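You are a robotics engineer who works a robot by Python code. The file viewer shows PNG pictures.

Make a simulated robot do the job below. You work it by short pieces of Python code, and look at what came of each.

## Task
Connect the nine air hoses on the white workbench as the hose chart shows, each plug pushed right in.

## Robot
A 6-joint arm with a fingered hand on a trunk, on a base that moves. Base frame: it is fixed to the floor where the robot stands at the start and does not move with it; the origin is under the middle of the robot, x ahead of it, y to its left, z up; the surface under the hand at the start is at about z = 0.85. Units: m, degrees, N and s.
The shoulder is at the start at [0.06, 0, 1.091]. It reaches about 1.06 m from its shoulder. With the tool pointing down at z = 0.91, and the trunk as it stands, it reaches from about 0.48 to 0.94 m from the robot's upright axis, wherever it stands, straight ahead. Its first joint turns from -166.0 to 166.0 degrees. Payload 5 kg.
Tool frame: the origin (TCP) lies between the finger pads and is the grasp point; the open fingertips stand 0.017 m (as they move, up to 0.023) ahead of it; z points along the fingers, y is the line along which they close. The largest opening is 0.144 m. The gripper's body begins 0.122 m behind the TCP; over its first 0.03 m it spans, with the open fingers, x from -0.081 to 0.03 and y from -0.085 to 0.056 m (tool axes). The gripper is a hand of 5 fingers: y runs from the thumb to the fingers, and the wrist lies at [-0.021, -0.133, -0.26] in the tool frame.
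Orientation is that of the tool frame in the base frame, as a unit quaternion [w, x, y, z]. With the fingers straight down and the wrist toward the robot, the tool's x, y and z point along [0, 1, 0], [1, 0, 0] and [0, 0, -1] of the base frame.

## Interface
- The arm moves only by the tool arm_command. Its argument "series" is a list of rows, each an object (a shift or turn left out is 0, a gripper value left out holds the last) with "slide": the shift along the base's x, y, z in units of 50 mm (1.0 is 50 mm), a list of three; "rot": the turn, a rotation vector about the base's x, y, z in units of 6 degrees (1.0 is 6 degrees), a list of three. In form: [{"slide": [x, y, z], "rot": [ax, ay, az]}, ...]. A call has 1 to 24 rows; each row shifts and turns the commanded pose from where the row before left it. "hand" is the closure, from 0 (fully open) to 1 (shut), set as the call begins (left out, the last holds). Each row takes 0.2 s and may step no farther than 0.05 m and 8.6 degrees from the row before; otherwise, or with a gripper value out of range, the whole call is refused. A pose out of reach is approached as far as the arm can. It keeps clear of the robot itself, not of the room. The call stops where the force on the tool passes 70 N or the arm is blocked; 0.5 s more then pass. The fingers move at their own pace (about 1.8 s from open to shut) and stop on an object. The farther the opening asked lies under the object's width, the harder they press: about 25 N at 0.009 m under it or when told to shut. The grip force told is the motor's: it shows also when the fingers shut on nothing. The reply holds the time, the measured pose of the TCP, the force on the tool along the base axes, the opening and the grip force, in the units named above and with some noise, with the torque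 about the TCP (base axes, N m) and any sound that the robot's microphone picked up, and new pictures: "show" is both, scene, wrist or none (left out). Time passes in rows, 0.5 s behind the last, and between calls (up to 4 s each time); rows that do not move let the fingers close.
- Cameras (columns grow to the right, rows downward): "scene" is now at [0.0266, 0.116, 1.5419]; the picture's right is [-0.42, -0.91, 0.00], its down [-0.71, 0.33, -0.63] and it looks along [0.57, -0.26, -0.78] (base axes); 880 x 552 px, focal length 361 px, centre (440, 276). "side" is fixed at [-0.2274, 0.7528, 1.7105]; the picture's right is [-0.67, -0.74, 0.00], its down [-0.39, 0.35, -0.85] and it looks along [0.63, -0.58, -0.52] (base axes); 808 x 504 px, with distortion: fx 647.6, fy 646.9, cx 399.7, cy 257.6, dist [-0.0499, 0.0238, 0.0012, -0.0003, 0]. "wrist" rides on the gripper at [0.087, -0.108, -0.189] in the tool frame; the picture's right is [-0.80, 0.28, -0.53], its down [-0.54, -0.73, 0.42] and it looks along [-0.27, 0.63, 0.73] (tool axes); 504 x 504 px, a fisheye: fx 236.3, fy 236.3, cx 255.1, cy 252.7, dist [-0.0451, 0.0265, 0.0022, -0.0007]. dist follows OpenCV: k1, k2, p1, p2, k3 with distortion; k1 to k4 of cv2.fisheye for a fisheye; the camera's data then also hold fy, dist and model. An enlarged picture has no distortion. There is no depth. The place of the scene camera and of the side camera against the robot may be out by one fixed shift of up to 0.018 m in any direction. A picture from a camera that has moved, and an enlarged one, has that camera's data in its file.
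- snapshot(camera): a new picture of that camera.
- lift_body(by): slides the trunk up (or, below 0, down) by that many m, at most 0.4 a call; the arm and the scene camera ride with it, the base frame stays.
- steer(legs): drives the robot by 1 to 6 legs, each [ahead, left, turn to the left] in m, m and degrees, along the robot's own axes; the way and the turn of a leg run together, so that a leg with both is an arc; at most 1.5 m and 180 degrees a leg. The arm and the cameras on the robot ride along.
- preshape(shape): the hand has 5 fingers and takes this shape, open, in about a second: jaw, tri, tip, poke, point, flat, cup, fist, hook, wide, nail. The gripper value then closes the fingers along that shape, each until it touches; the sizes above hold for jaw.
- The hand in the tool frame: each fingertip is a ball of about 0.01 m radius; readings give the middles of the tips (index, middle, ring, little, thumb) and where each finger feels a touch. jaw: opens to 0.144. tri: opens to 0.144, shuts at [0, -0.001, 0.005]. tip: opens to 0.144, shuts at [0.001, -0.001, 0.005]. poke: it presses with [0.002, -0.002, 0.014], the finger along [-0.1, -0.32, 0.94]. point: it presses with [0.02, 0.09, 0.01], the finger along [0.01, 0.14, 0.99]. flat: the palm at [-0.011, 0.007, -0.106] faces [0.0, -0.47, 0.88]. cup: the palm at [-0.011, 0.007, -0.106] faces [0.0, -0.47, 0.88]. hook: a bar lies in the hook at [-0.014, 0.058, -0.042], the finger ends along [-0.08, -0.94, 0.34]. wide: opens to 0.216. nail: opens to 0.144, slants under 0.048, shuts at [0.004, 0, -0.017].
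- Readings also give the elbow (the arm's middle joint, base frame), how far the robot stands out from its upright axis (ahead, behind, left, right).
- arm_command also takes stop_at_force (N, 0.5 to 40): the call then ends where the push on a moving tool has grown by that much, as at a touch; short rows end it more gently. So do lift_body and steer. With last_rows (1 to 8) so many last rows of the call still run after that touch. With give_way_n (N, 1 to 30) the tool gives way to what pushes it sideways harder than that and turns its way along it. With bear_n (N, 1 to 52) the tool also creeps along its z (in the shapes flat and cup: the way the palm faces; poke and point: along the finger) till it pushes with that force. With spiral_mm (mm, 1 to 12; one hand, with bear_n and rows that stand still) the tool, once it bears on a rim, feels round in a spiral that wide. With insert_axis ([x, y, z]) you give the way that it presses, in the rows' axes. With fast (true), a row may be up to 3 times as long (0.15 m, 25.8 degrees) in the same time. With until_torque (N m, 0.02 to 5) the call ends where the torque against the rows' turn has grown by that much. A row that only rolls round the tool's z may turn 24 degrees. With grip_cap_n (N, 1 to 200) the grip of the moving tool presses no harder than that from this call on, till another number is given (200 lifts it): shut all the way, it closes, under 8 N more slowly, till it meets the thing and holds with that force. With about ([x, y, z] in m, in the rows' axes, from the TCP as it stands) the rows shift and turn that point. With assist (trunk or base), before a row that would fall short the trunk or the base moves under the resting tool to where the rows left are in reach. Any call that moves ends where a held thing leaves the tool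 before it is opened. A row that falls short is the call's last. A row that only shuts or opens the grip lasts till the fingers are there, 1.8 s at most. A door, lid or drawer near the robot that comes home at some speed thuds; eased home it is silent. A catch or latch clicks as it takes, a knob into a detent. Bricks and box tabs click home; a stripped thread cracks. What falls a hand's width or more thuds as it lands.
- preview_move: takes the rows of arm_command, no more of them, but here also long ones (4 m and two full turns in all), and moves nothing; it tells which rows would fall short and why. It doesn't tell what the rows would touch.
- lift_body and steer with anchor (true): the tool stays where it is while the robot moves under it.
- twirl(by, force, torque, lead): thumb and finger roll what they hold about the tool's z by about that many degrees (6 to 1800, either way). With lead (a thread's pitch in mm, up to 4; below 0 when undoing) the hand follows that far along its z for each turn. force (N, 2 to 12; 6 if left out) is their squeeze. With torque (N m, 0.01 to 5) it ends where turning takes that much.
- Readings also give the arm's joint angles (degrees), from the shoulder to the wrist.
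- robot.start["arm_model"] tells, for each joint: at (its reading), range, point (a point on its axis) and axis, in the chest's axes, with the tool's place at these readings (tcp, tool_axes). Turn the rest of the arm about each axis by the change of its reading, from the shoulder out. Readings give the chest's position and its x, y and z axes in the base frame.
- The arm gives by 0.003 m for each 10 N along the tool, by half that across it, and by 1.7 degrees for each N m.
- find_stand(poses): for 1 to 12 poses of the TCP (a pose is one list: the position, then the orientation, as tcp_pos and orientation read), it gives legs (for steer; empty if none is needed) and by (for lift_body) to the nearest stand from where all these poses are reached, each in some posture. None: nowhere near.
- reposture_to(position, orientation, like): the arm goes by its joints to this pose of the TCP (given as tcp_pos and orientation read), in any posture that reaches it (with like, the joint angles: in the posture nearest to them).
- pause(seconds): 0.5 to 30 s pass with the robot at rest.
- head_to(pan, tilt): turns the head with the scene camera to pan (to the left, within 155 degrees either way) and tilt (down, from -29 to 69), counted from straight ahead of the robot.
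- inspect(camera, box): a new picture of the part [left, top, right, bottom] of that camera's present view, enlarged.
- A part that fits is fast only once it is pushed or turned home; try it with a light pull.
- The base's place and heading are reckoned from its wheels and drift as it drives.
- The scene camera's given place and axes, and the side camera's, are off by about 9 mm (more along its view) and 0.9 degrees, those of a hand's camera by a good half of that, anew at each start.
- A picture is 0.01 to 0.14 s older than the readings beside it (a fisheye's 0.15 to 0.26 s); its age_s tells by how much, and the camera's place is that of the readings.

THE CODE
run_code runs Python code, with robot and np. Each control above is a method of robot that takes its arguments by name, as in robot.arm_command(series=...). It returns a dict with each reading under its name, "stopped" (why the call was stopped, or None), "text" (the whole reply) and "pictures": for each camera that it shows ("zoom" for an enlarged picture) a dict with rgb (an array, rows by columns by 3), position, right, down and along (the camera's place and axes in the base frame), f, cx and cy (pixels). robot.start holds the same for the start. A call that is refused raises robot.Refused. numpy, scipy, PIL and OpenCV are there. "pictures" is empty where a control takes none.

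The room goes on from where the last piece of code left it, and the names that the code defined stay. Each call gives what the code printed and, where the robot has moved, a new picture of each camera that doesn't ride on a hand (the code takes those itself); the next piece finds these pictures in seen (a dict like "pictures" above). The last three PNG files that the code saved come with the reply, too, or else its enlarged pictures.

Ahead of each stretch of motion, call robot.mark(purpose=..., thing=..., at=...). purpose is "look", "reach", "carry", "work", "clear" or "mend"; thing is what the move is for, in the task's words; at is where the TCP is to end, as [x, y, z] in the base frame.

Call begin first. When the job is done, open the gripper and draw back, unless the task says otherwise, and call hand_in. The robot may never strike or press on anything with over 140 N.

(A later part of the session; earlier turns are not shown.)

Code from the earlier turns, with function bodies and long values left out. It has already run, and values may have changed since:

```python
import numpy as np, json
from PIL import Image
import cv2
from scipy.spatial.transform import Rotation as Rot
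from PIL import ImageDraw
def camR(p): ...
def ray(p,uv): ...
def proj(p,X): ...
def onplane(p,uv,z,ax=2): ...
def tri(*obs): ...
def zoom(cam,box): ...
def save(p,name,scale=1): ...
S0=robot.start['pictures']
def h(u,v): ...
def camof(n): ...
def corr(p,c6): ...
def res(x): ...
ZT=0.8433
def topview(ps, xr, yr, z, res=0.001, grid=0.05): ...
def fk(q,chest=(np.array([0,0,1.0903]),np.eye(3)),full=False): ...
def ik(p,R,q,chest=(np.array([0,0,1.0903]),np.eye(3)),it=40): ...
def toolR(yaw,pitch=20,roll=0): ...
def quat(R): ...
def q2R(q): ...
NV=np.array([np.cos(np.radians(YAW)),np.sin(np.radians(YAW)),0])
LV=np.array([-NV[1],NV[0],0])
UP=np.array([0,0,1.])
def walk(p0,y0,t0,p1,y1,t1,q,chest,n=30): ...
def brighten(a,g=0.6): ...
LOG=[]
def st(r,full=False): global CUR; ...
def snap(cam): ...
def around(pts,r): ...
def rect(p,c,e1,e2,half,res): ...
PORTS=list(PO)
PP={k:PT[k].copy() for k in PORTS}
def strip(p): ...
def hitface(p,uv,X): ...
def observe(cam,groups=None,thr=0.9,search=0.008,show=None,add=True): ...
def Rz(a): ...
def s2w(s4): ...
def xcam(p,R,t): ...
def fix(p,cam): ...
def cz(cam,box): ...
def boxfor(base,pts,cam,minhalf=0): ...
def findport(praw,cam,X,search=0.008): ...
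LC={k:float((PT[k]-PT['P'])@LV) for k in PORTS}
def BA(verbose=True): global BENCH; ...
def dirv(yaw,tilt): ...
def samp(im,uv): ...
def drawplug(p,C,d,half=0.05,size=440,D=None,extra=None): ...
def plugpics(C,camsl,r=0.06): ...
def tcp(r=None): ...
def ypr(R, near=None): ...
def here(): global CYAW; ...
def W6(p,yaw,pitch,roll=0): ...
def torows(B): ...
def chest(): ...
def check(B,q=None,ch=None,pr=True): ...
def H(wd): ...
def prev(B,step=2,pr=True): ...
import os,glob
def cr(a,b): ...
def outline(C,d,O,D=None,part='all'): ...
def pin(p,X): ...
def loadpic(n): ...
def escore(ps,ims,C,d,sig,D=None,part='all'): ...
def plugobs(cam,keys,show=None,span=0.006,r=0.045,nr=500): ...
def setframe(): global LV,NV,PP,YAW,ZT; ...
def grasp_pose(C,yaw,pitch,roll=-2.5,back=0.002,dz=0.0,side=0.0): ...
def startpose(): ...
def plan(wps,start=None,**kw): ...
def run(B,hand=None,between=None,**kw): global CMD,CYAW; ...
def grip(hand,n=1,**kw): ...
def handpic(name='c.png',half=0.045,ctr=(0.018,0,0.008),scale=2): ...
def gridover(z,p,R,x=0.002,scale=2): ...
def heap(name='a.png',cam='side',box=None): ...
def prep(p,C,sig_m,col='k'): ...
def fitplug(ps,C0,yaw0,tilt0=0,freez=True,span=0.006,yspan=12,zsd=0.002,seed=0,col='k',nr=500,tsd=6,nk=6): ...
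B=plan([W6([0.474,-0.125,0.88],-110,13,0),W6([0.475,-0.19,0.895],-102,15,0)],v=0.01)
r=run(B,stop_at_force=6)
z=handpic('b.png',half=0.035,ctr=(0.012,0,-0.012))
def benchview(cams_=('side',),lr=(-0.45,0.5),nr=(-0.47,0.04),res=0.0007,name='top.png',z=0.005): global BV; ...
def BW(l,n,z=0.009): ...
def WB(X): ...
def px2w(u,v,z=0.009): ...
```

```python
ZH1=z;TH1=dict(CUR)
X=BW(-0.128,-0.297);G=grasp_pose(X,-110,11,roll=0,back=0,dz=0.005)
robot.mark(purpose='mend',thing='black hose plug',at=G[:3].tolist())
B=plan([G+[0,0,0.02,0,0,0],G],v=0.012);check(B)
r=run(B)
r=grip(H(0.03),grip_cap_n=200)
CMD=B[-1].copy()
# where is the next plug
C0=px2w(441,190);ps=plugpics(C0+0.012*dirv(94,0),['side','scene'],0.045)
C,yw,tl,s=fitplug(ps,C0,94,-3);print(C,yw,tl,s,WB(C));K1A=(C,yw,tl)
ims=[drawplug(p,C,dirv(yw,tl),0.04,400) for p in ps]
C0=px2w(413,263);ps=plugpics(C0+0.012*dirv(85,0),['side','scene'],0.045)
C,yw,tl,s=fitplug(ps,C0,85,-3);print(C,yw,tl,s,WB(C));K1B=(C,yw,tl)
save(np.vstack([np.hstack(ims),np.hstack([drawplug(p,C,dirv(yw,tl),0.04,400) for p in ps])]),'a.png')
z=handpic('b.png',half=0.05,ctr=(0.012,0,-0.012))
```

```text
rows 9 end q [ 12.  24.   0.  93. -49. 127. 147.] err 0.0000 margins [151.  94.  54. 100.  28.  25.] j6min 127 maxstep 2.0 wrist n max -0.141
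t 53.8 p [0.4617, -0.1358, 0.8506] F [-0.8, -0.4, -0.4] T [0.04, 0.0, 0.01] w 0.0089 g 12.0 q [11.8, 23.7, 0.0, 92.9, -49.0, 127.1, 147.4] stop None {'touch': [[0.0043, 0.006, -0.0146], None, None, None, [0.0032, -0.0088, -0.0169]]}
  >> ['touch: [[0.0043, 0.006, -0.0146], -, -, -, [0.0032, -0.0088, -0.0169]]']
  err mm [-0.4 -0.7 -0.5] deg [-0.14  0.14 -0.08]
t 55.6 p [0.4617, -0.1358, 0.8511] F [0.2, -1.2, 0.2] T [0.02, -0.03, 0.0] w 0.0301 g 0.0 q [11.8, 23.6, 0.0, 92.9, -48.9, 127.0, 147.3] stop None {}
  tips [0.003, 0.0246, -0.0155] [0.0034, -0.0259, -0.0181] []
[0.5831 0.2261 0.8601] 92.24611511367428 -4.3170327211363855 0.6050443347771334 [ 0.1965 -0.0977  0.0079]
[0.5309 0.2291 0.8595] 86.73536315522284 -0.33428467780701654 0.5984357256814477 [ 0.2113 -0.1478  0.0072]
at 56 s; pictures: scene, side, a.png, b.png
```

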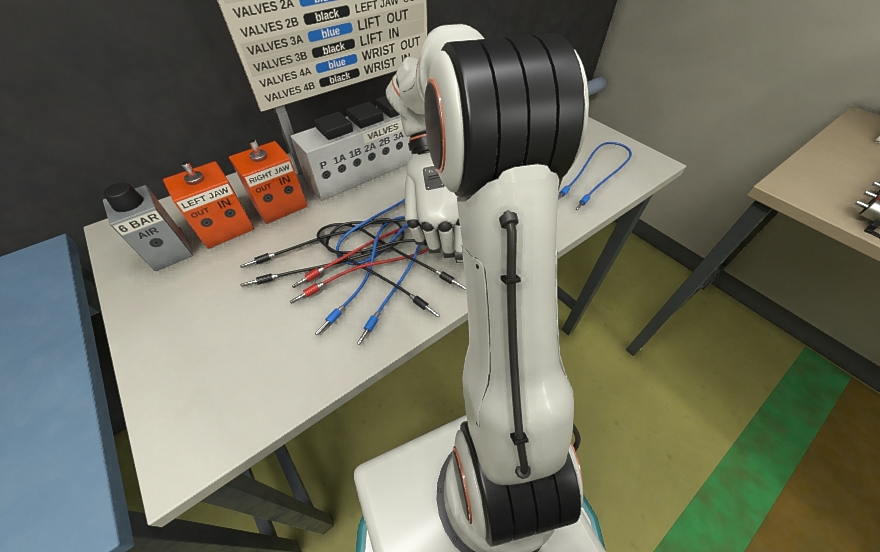

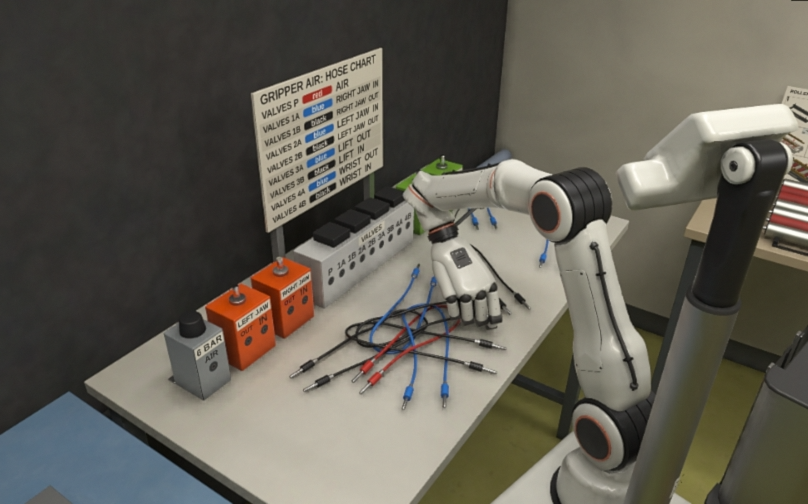

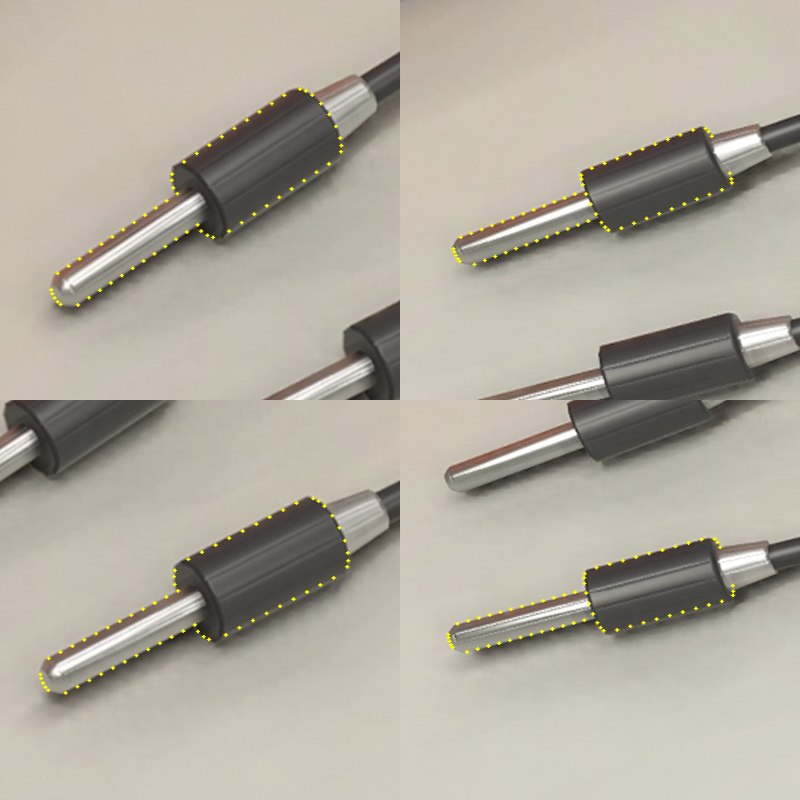

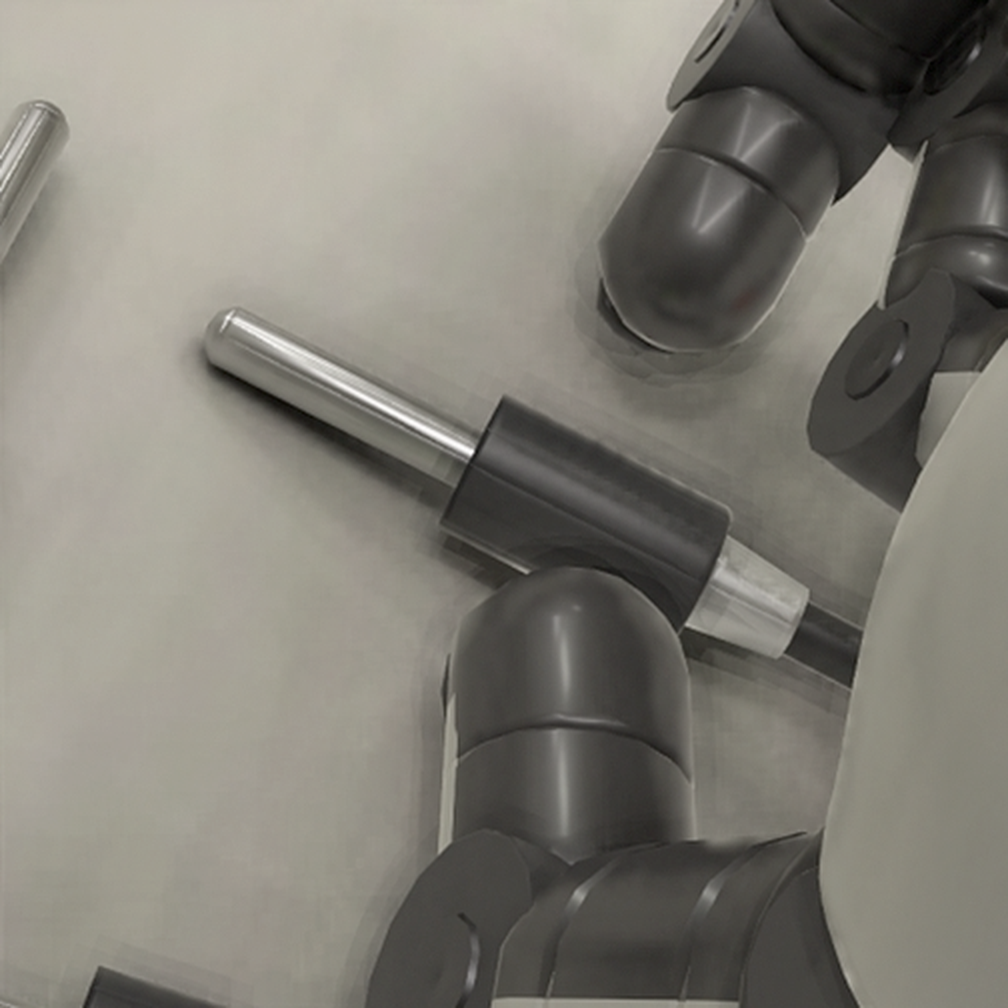

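```python
PIN=np.array([0.0035,-0.001,-0.0165])
def pose(X,yaw,pitch,roll=0,pin_=None):
    return W6(np.array(X,float)-toolR(yaw,pitch,roll)@(PIN if pin_ is None else pin_),yaw,pitch,roll)
def pinch(): p,R=tcp();return p+R@PIN
def atz(X,h): X=np.array(X,float)[:3].copy();X[2]=ZT+h;return X
gap=(K1A[0]+K1B[0])/2;ny=0.0;Xn=gap+0.035*dirv(ny+90,0)
robot.mark(purpose='reach',thing='black hose plug (make room beside it)',at=pose(atz(Xn,0.013),ny,5)[:3].tolist())
X0=pinch()
B=plan([pose(atz(X0,0.045),-108,11),pose(atz((X0+Xn)/2+[0.02,0,0],0.085),-55,8),pose(atz(Xn,0.05),ny,5),pose(atz(Xn,0.036),ny,5)],v=0.04,w=8);check(B);prev(B)
r=run(B,hand=H(0.024))
observe('wrist',show='a.png');
z=handpic(None,half=0.08,ctr=(0.0,0,0.01));im=np.ascontiguousarray(cv2.resize(brighten(z['rgb'],0.75),None,fx=2,fy=2))
for K in(K1A,K1B):
    for q in pin(z,outline(K[0],dirv(K[1],K[2]),z['position'])[0]): cv2.circle(im,(int(q[0]*2+.5),int(q[1]*2+.5)),1,(255,255,0),-1)
save(im,'b.png')
```

```text
rows 16 end q [-41.  28.   0.  82. -67. 113. 101.] err 0.0000 margins [123.  90.  54.  94.  26.  25.] j6min 113 maxstep 7.0 wrist n max -0.086
PREVIEW: every row is in reach
t 59.4 p [0.5552, 0.2603, 0.8717] F [-1.0, 0.0, -0.1] T [0.04, 0.01, -0.01] w 0.0229 g 0.1 q [-41.0, 28.1, 0.0, 82.4, -67.1, 113.1, 100.5] stop None {}
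  err mm [ 0.2 -1.3  0.2] deg [ 0.   -0.07 -0.  ]
wrist
at 59 s; pictures: scene, side, a.png, b.png
```

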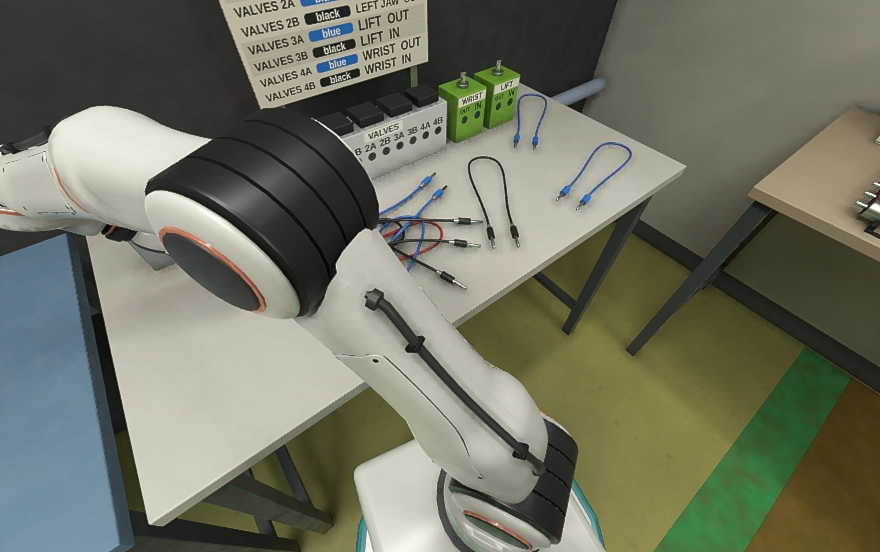

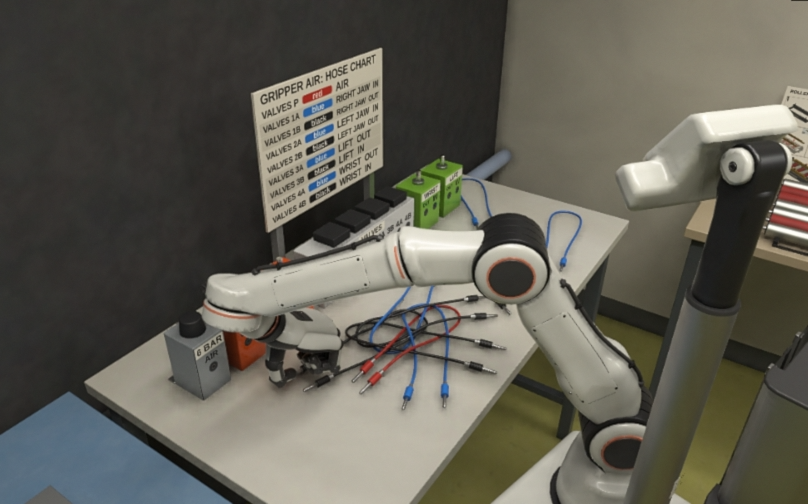

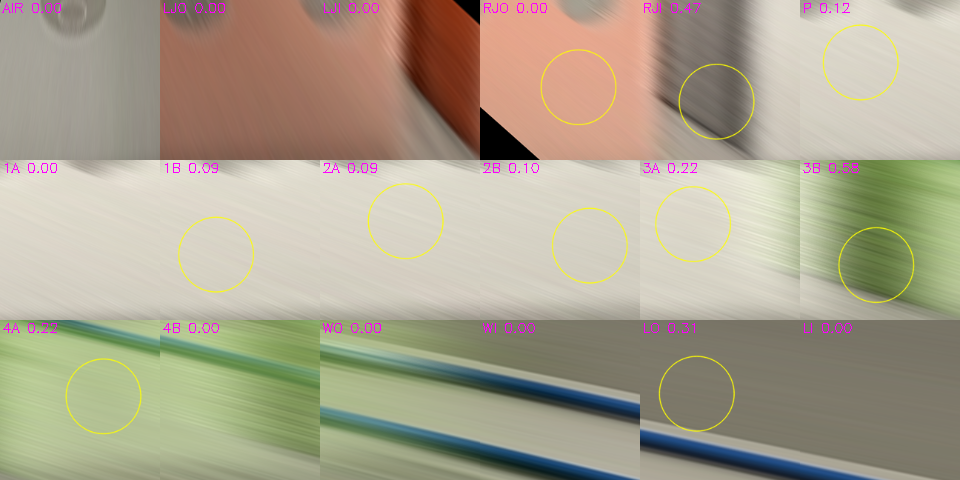

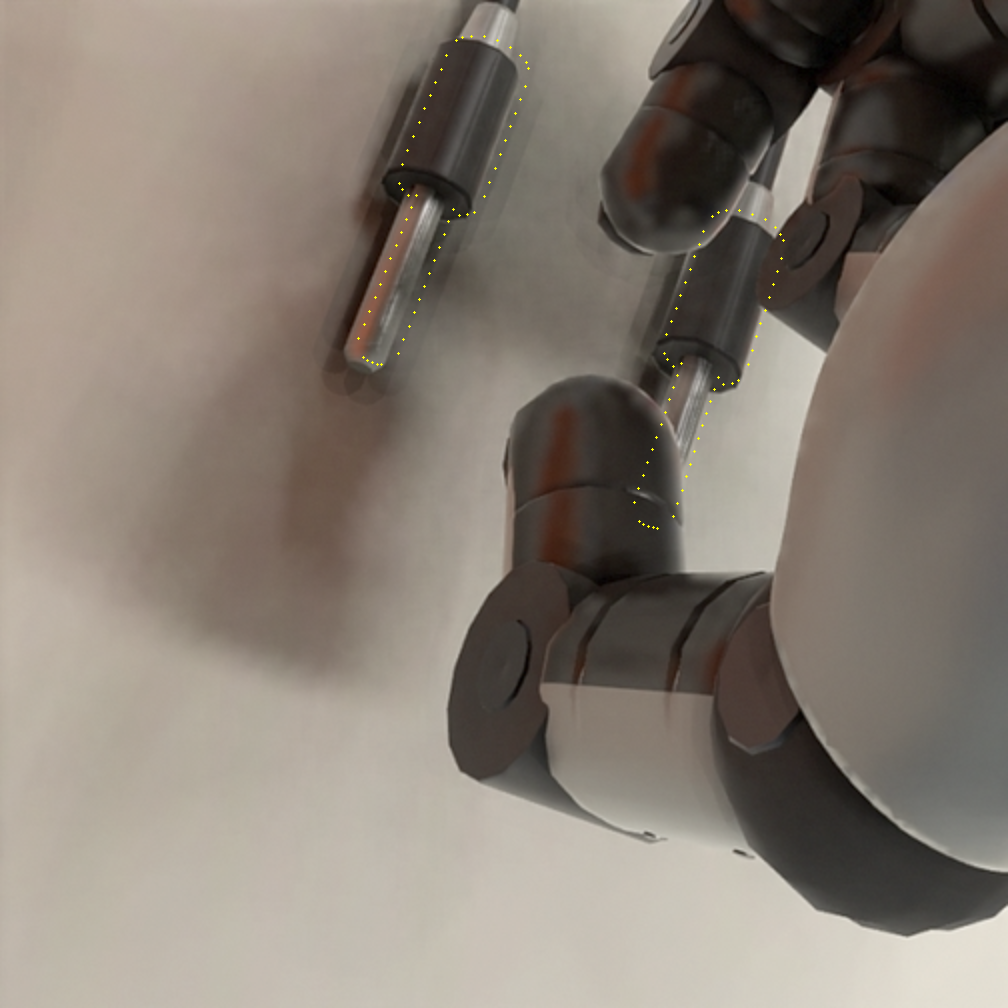

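```python
p,R=tcp();z=plugpics(p+R@[0,0,-0.04],['side'],0.07)[0]
def gridover2(z,p,R,x,scale=2):
    im=cv2.resize(brighten(z['rgb'],0.6),None,fx=scale,fy=scale,interpolation=cv2.INTER_CUBIC)
    for y in np.arange(-0.08,0.081,0.01):
        uv=pin(z,p+np.array([[x,y,-0.08],[x,y,0.0]])@R.T)*scale+(scale-1)/2;cv2.line(im,tuple(uv[0].astype(int)),tuple(uv[1].astype(int)),(255,0,0) if abs(y)<1e-6 else (0,200,0),1)
    for zz in np.arange(-0.08,0.001,0.01):
        uv=pin(z,p+np.array([[x,-0.08,zz],[x,0.08,zz]])@R.T)*scale+(scale-1)/2;cv2.line(im,tuple(uv[0].astype(int)),tuple(uv[1].astype(int)),(255,0,0) if abs(zz)<1e-6 else (0,200,0),1)
    for f in(CUR['fingertips'][0],CUR['fingertips'][4]):
        X=p+R@f;uv=pin(z,X[None])[0]*scale;cv2.circle(im,tuple(int(a) for a in uv),int(scale*0.0095*z['f']/((X-z['position'])@z['along'])),(255,255,0),1)
    return im
save(gridover2(z,p,R,-0.008),'a.png');save(brighten(z['rgb'],0.55),'b.png',2);ZD=z;print(CUR['fingertips'])
```

```text
[[0.0036, 0.0221, -0.0164], [-0.012, -0.0053, -0.0668], [-0.0349, -0.0101, -0.0782], [-0.0511, -0.0106, -0.088], [0.0036, -0.0244, -0.0191]]
at 59 s; pictures: a.png, b.png
```

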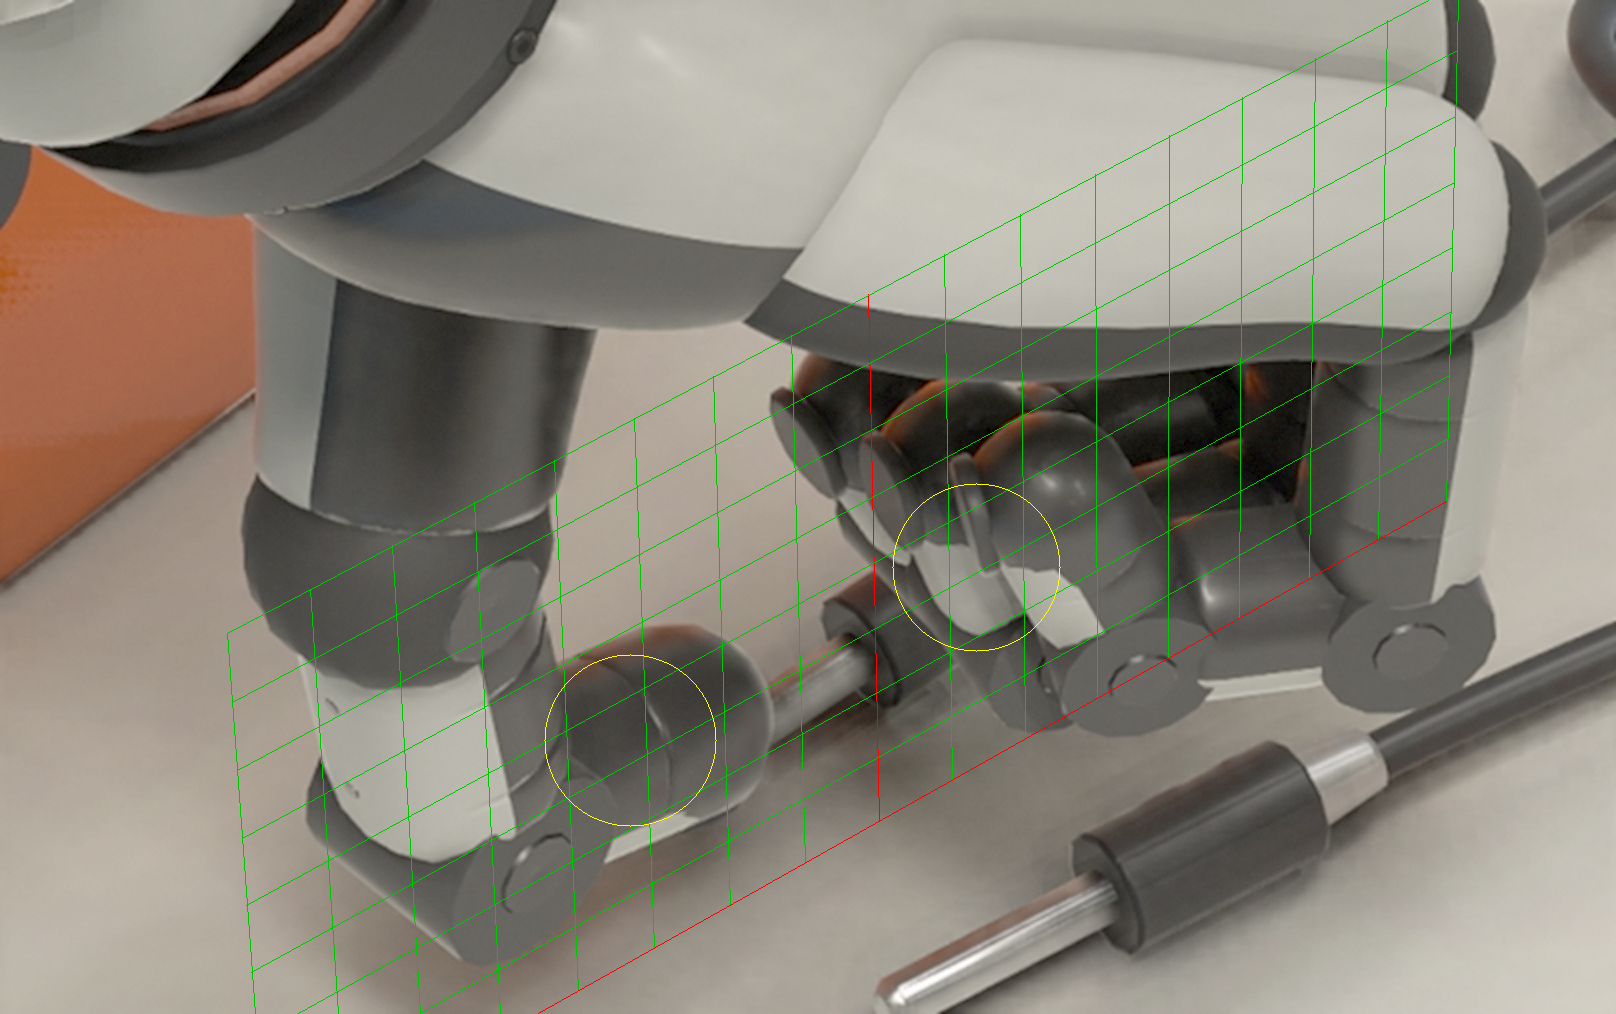

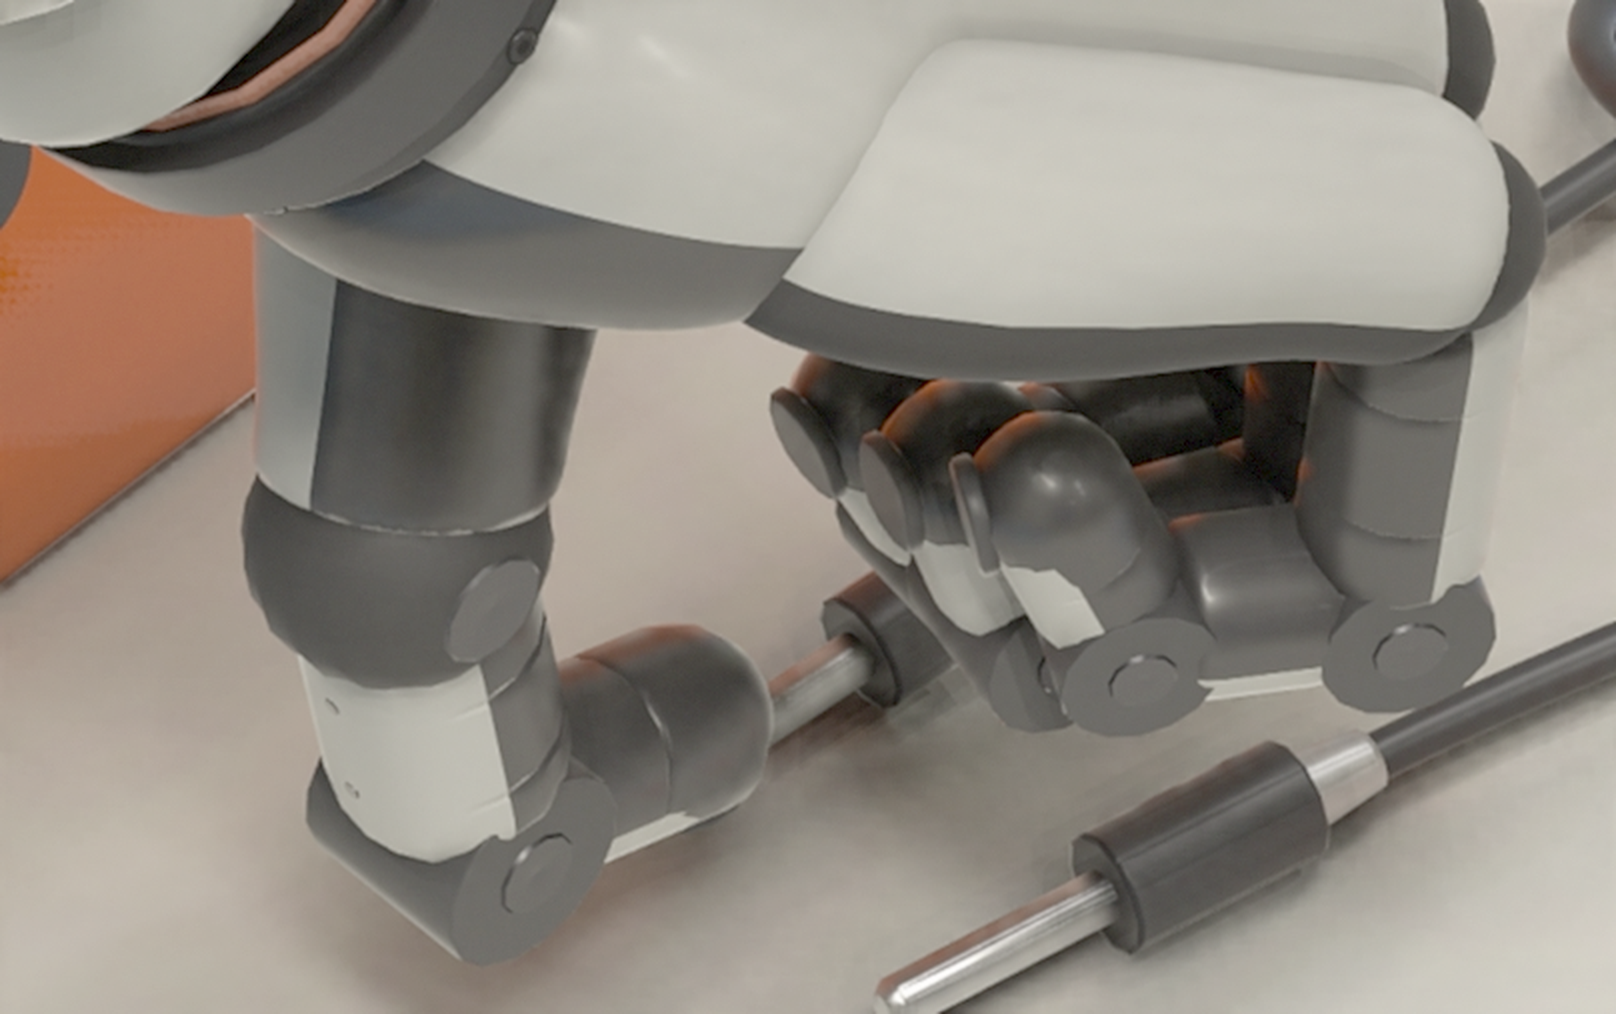

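```python
HS=np.array([[0.087,-0.108,-0.189,0.028],[0.0,-0.05,-0.021,0.014],[0.003,-0.022,-0.018,0.0115],[0.004,0.02,-0.0165,0.0095],[0.004,0.046,-0.025,0.011],[0.006,0.062,-0.055,0.012],[0.004,-0.052,-0.06,0.015],[0.008,-0.042,-0.088,0.024],[0.012,0.035,-0.1,0.018],[0.005,-0.02,-0.13,0.028],[-0.021,-0.08,-0.19,0.042],[-0.021,-0.133,-0.26,0.06],[-0.018,0.05,-0.055,0.012],[-0.04,0.045,-0.06,0.012],[-0.065,0.04,-0.072,0.012],[-0.065,0.0,-0.075,0.012]])
HN=['cam','thIP','thTip','ixTip','ixDIP','ixPIP','thMCP','thenar','ixMCP','palm','flange','wrist','mid','ring','lit','lit2']
OBS=[((-0.58,0.37),(0,0.09),(0,0.122)),((-0.33,-0.02),(0.012,0.075),(0,0.142)),((0.305,0.365),(0.012,0.07),(0,0.158)),((0.21,0.24),(0.025,0.055),(0,0.156)),((0.092,0.122),(0.025,0.055),(0,0.156)),((-0.425,-0.395),(0.025,0.055),(0,0.156)),((-0.545,-0.512),(0.025,0.055),(0,0.156)),((-0.3,0.11),(0.115,0.14),(0,0.47)),((-2,2),(0.2,1),(0,2))]
def clear(B,pr=True):
    best=np.full(len(HS),9.);O=PP['P'].copy();O[2]=ZT;M=np.array([LV,NV,UP]);tb=np.full(len(HS),9.)
    for b in B:
        X=(b[:3]+HS[:,:3]@toolR(*b[3:]).T-O)@M.T;tb=np.minimum(tb,X[:,2]-HS[:,3])
        for o in OBS:
            o=np.array(o);d=np.linalg.norm(np.maximum(0,np.maximum(o[:,0]-X,X-o[:,1])),axis=1)-HS[:,3];best=np.minimum(best,d)
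    i=np.argsort(best)[:3];j=np.argsort(tb)[:2]
    if pr: print('  clearance to boxes',[(HN[k],round(best[k]*1000)) for k in i],'to bench',[(HN[k],round(tb[k]*1000)) for k in j])
    return best.min()
Xn2=Xn+[0.001,0,0];Xp=Xn2+[-0.033,0,0]
C,yw,tl=K1A;Xg=C-0.001*dirv(yw,0)
B=plan([pose(atz(Xn2,0.0135),ny,5),pose(atz(Xp,0.0135),ny,5)],v=0.008);check(B);clear(B)
B2=plan([pose(atz(Xp+[0.006,0,0],0.036),ny+2,5),pose(atz((Xp+Xg)/2,0.045),45,8),pose(atz(Xg,0.034),yw,12)],start=B[-1],v=0.015,w=8);check(B2,q=check(B,pr=False)[1][-1]);clear(B2)
clear([pose(atz(Xg,0.01),yw,12)])
```

```text
rows 8 end q [-43.  25.   0.  90. -64. 109. 107.] err 0.0000 margins [121.  89.  57.  97.  51.  65.] j6min 109 maxstep 1.0 wrist n max -0.128
  clearance to boxes [('cam', 23), ('thenar', 82), ('palm', 90)] to bench [('thTip', 3), ('thIP', 4)]
rows 14 end q [-20.   1.   0. 120. -10.  24.  19.] err 0.0000 margins [121.  84.  27.  98.  53.  65.] j6min 24 maxstep 21.0 wrist n max -0.159
  clearance to boxes [('ixPIP', 25), ('ixDIP', 41), ('mid', 41)] to bench [('thTip', 3), ('thIP', 4)]
  clearance to boxes [('ixPIP', 25), ('ixDIP', 41), ('mid', 41)] to bench [('thIP', 0), ('thTip', 0)]
at 59 s; pictures: none, as the robot has not moved
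```

```python
run(B)
robot.mark(purpose='reach',thing='black hose plug',at=pose(atz(Xg,0.01),yw,12)[:3].tolist())
run(B2)
def refit(K,col,camsl=('wrist',),span=0.005,name='a.png',others=(),**kw):
    C,yw,tl=K[:3];ps=plugpics(C+0.012*dirv(yw,0),camsl,0.05)
    C2,yw2,tl2,s=fitplug(ps,C,yw,tl,freez=len(ps)>1,col=col,span=span,**kw)
    print('refit',C2,round(yw2,1),round(tl2,1),'score %.2f'%s,'moved mm',((C2-C)*1000).round(1),'bench',WB(C2))
    if name: save(np.hstack([drawplug(p,C2,dirv(yw2,tl2),0.055,600) for p in ps]),name)
    return C2,yw2,tl2
K1A2=refit(K1A,'k')
benchview(('wrist',),lr=(0.05,0.35),nr=(-0.3,0.0),res=0.0004);
```

```text
t 62.2 p [0.523, 0.2613, 0.8502] F [-0.6, 0.1, -0.7] T [0.01, 0.0, 0.02] w 0.0229 g 0.0 q [-43.2, 25.3, 0.0, 89.8, -63.9, 108.7, 106.8] stop None {}
  err mm [ 0.  -0.3  1.2] deg [-0.11 -0.07  0.  ]
t 65.7 p [0.5844, 0.2251, 0.8699] F [-0.1, 0.1, -0.5] T [0.01, 0.01, 0.0] w 0.0229 g 0.2 q [-20.2, 1.3, 0.0, 119.3, -10.5, 24.2, 19.4] stop None {}
  err mm [ 0.2 -0.   0.6] deg [-0.03 -0.07  0.18]
refit [0.5853 0.2307 0.8601] 92.5 -3.5 score 0.46 moved mm [2.2 4.6 0. ] bench [ 0.2005 -0.0945  0.0079]
at 66 s; pictures: scene, side, a.png, top0.png
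```

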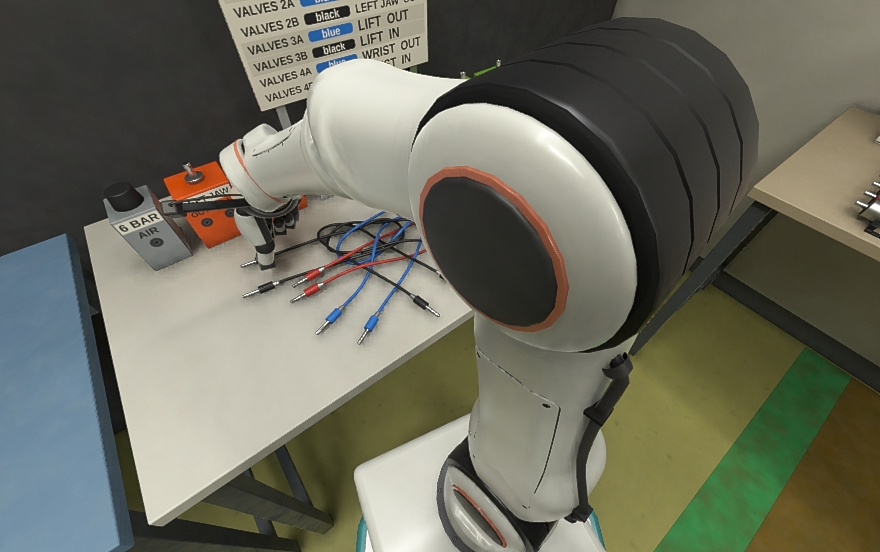

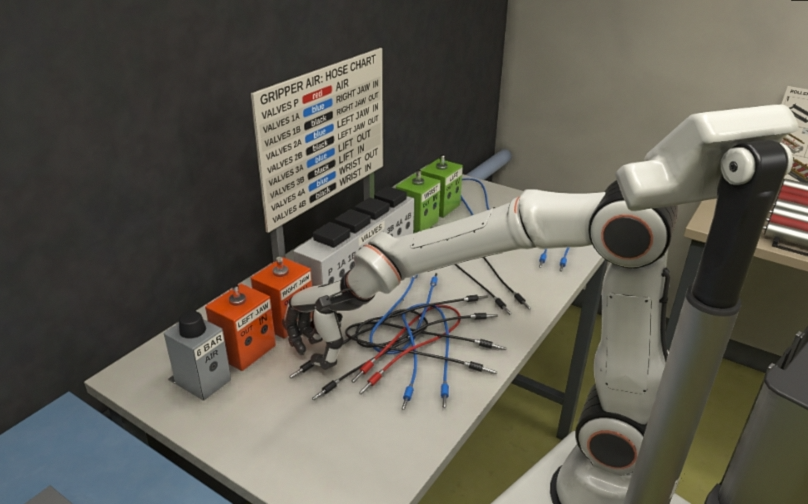

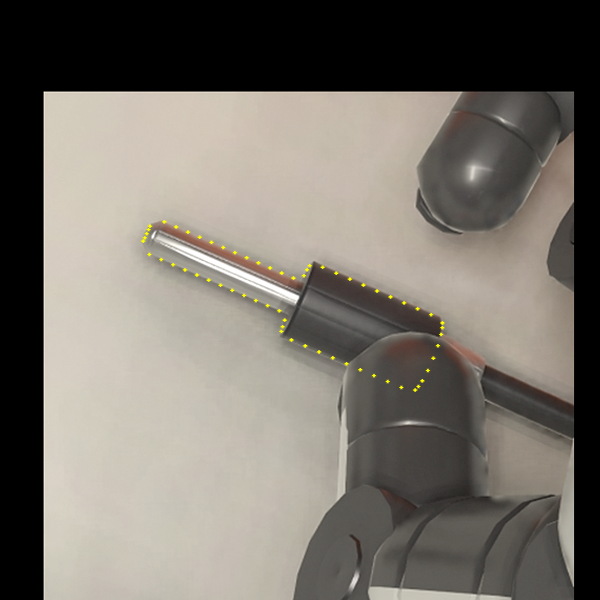

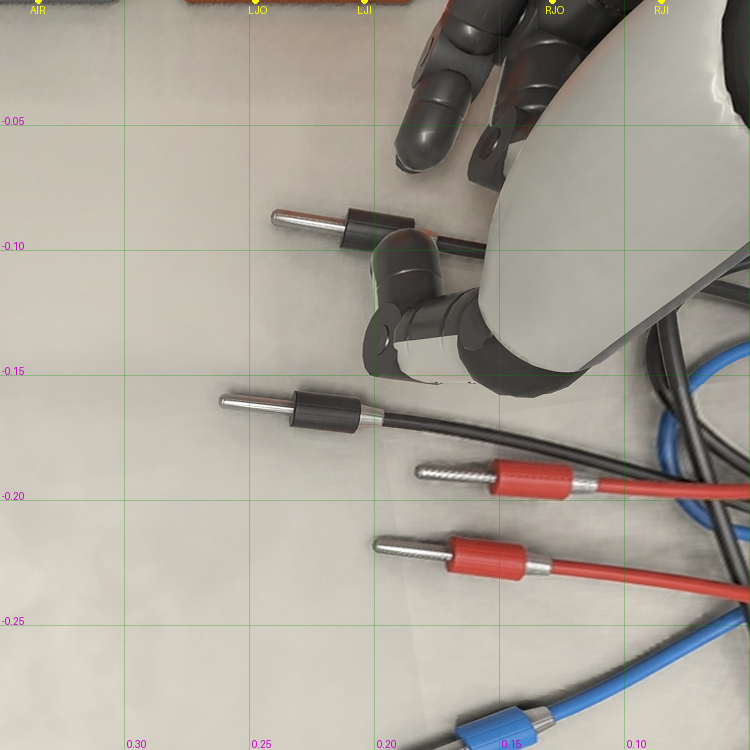

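```python
def mount(pic,r):
    p,R=tcp(r);Rc=camR(pic);U,_,Vt=np.linalg.svd(Rc);return R.T@(np.array(pic['position'])-p),(U@Vt)@R
MS=[mount(S0['wrist'],robot.start)]
byt={}
for e in LOG: byt[tuple(np.round(e['tcp_pos'],4))]=e
seenp=set()
for f in sorted(glob.glob('pics/*_wrist.json')):
    j=json.load(open(f));key=tuple(j['position'])
    if key in seenp: continue
    seenp.add(key);best=min(LOG,key=lambda e:np.linalg.norm(np.array(e['tcp_pos'])+q2R(e['orientation'])@[0.087,-0.108,-0.189]-j['position']))
    m=mount(j,best)
    if np.linalg.norm(m[0]-[0.087,-0.108,-0.189])<0.004: MS.append(m)
Rm=Rot.from_matrix([m[1] for m in MS]).mean()
for m in MS: print(m[0].round(4),np.degrees((Rot.from_matrix(m[1])*Rm.inv()).as_rotvec()).round(2))
print(np.mean([m[0] for m in MS],0),Rm.as_matrix())
```

```text
[ 0.0878 -0.1071 -0.1882] [0.1  0.02 0.06]
[ 0.0867 -0.1072 -0.187 ] [ 0.13 -0.07 -0.01]
[ 0.0869 -0.1073 -0.1874] [ 0.13  0.03 -0.1 ]
[ 0.0872 -0.1083 -0.1874] [ 0.04 -0.14 -0.15]
[ 0.0884 -0.1095 -0.1884] [ 0.04  0.03 -0.03]
[ 0.0881 -0.1069 -0.188 ] [ 0.12 -0.02  0.08]
[ 0.0874 -0.108  -0.1877] [-0.14  0.02  0.09]
[ 0.0873 -0.1086 -0.1873] [-0.08  0.13  0.11]
[ 0.0873 -0.1086 -0.1874] [-0.08  0.12  0.1 ]
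[ 0.0869 -0.108  -0.1887] [-0.05  0.03 -0.06]
[ 0.0867 -0.1081 -0.188 ] [ 0.02 -0.07 -0.03]
[ 0.0868 -0.1081 -0.1854] [-0.04 -0.04  0.03]
[ 0.088  -0.1093 -0.1879] [-0.04 -0.03  0.03]
[ 0.0874 -0.1078 -0.1879] [ 0.01  0.08 -0.08]
[ 0.0883 -0.1068 -0.1875] [0.15 0.08 0.1 ]
[ 0.0866 -0.1094 -0.1864] [-0.21  0.02 -0.02]
[ 0.0865 -0.1064 -0.1873] [-0.04  0.01 -0.1 ]
[ 0.0863 -0.1066 -0.1872] [-0.06  0.02 -0.12]
[ 0.0885 -0.1084 -0.1884] [ 0.1  -0.05  0.09]
[ 0.088  -0.1079 -0.1874] [0.05 0.03 0.07]
[ 0.0893 -0.1091 -0.1884] [-0.12 -0.14 -0.01]
[ 0.088  -0.1075 -0.1864] [-0.03 -0.05 -0.05]
[ 0.0875 -0.108  -0.1875] [[-0.7965  0.284  -0.5338]
 [-0.5424 -0.7258  0.4232]
 [-0.2672  0.6266  0.7321]]
at 66 s; pictures: none, as the robot has not moved
```

```python
MP=np.mean([m[0] for m in MS],0);MR=Rm.as_matrix()
def remount(p,r=None):
    pp,R=tcp(r);q=dict(p);q['position']=pp+R@MP;q['right'],q['down'],q['along']=MR@R.T;return q
_zoom=zoom;_snap=snap
def zoom(cam,box):
    z=_zoom(cam,box);return remount(z) if cam=='wrist' else z
def snap(cam):
    z=_snap(cam);return remount(z) if cam=='wrist' else z
K=refit(K1A2,'k',name=None)
def pick(K,pitch=12,back=0.001,side=0.0,yaw=None,thing='hose plug',cap=12,lift=0.016,h=0.010):
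    global CMD
    C,yw,tl=K;m=here();yw=yw if yaw is None else yaw;yw=m[3]+(yw-m[3]+180)%360-180
    X=C-back*dirv(yw,0)+side*dirv(yw+90,0);G=pose(atz(X,h),yw,pitch)
    robot.mark(purpose='reach',thing=thing,at=G[:3].tolist())
    CMD=None if CMD is None else here()
    B=plan([G+[0,0,0.012,0,0,0],G+[0,0,0.002,0,0,0],G+[0,0,-0.004,0,0,0]],v=0.004,w=2,ease=False)
    r=run(B,stop_at_force=3)
    p,R=tcp();hs=[round(((p+R@f)[2]-ZT)*1000,1) for f in (CUR['fingertips'][0],CUR['fingertips'][4])];print('  tip heights',hs,'pinch off',((pinch()-X)[:2]*1000).round(1))
    handpic('a.png',half=0.035,ctr=(0.012,0,-0.012),scale=1)
    if np.mean(hs)>12.3: print('TOO HIGH - not shutting');return False
    r=grip(1.0,n=4,grip_cap_n=5,bear_n=3)
    CMD=None;m=here();robot.mark(purpose='carry',thing=thing,at=(m[:3]+[0,0,lift]).tolist())
    r=run(plan([m+[0,0,lift,0,0,0]],v=0.008),grip_cap_n=cap);print('  tips',r['fingertips'][0],r['fingertips'][4])
    return True
pick(K,thing='black hose plug')
z=handpic('b.png',half=0.035,ctr=(0.012,0,-0.012))
```

```text
refit [0.5851 0.2299 0.8601] 92.7 -3.2 score 0.46 moved mm [-0.1 -0.9  0. ] bench [ 0.1997 -0.0949  0.0079]
t 68.0 p [0.5876, 0.2277, 0.8435] F [-0.3, -0.4, 0.0] T [0.01, -0.03, -0.03] w 0.0245 g 0.1 q [-20.3, 3.7, 0.0, 120.6, -9.4, 19.6, 20.3] stop stopped in row 8: the force on the tool changed by as much as was asked; the commanded pose now lies on the row's line, as far along as the tool got {}
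  tip heights [np.float64(7.8), np.float64(10.7)] pinch off [ 1.4 -1.2]
t 69.9 p [0.5869, 0.2303, 0.8429] F [-1.3, 0.2, 2.5] T [0.01, -0.04, 0.02] w 0.0115 g 5.3 q [-20.4, 3.8, 0.0, 120.7, -9.5, 19.4, 20.6] stop None {'touch': [[0.0046, 0.0064, -0.0136], None, None, None, [0.001, -0.0092, -0.014]]}
  tips [0.0043, 0.0138, -0.0157] [0.0029, -0.0172, -0.0183] ['touch: [[0.0046, 0.0064, -0.0136], -, -, -, [0.001, -0.0092, -0.014]]']
t 70.8 p [0.5879, 0.2295, 0.8592] F [0.7, 0.1, 0.8] T [0.01, 0.0, -0.02] w 0.0086 g 12.0 q [-20.4, 2.6, 0.0, 119.6, -9.8, 22.1, 19.5] stop None {'touch': [[0.0039, 0.0062, -0.0142], None, None, None, [0.0029, -0.0076, -0.0168]]}
  >> ['touch: [[0.0039, 0.0062, -0.0142], -, -, -, [0.0029, -0.0076, -0.0168]]']
  err mm [ 1.  -0.8  0.3] deg [0. 0. 0.]
  tips [0.005, 0.013, -0.0153] [0.0029, -0.0173, -0.0185]
at 71 s; pictures: scene, side, a.png, b.png
```

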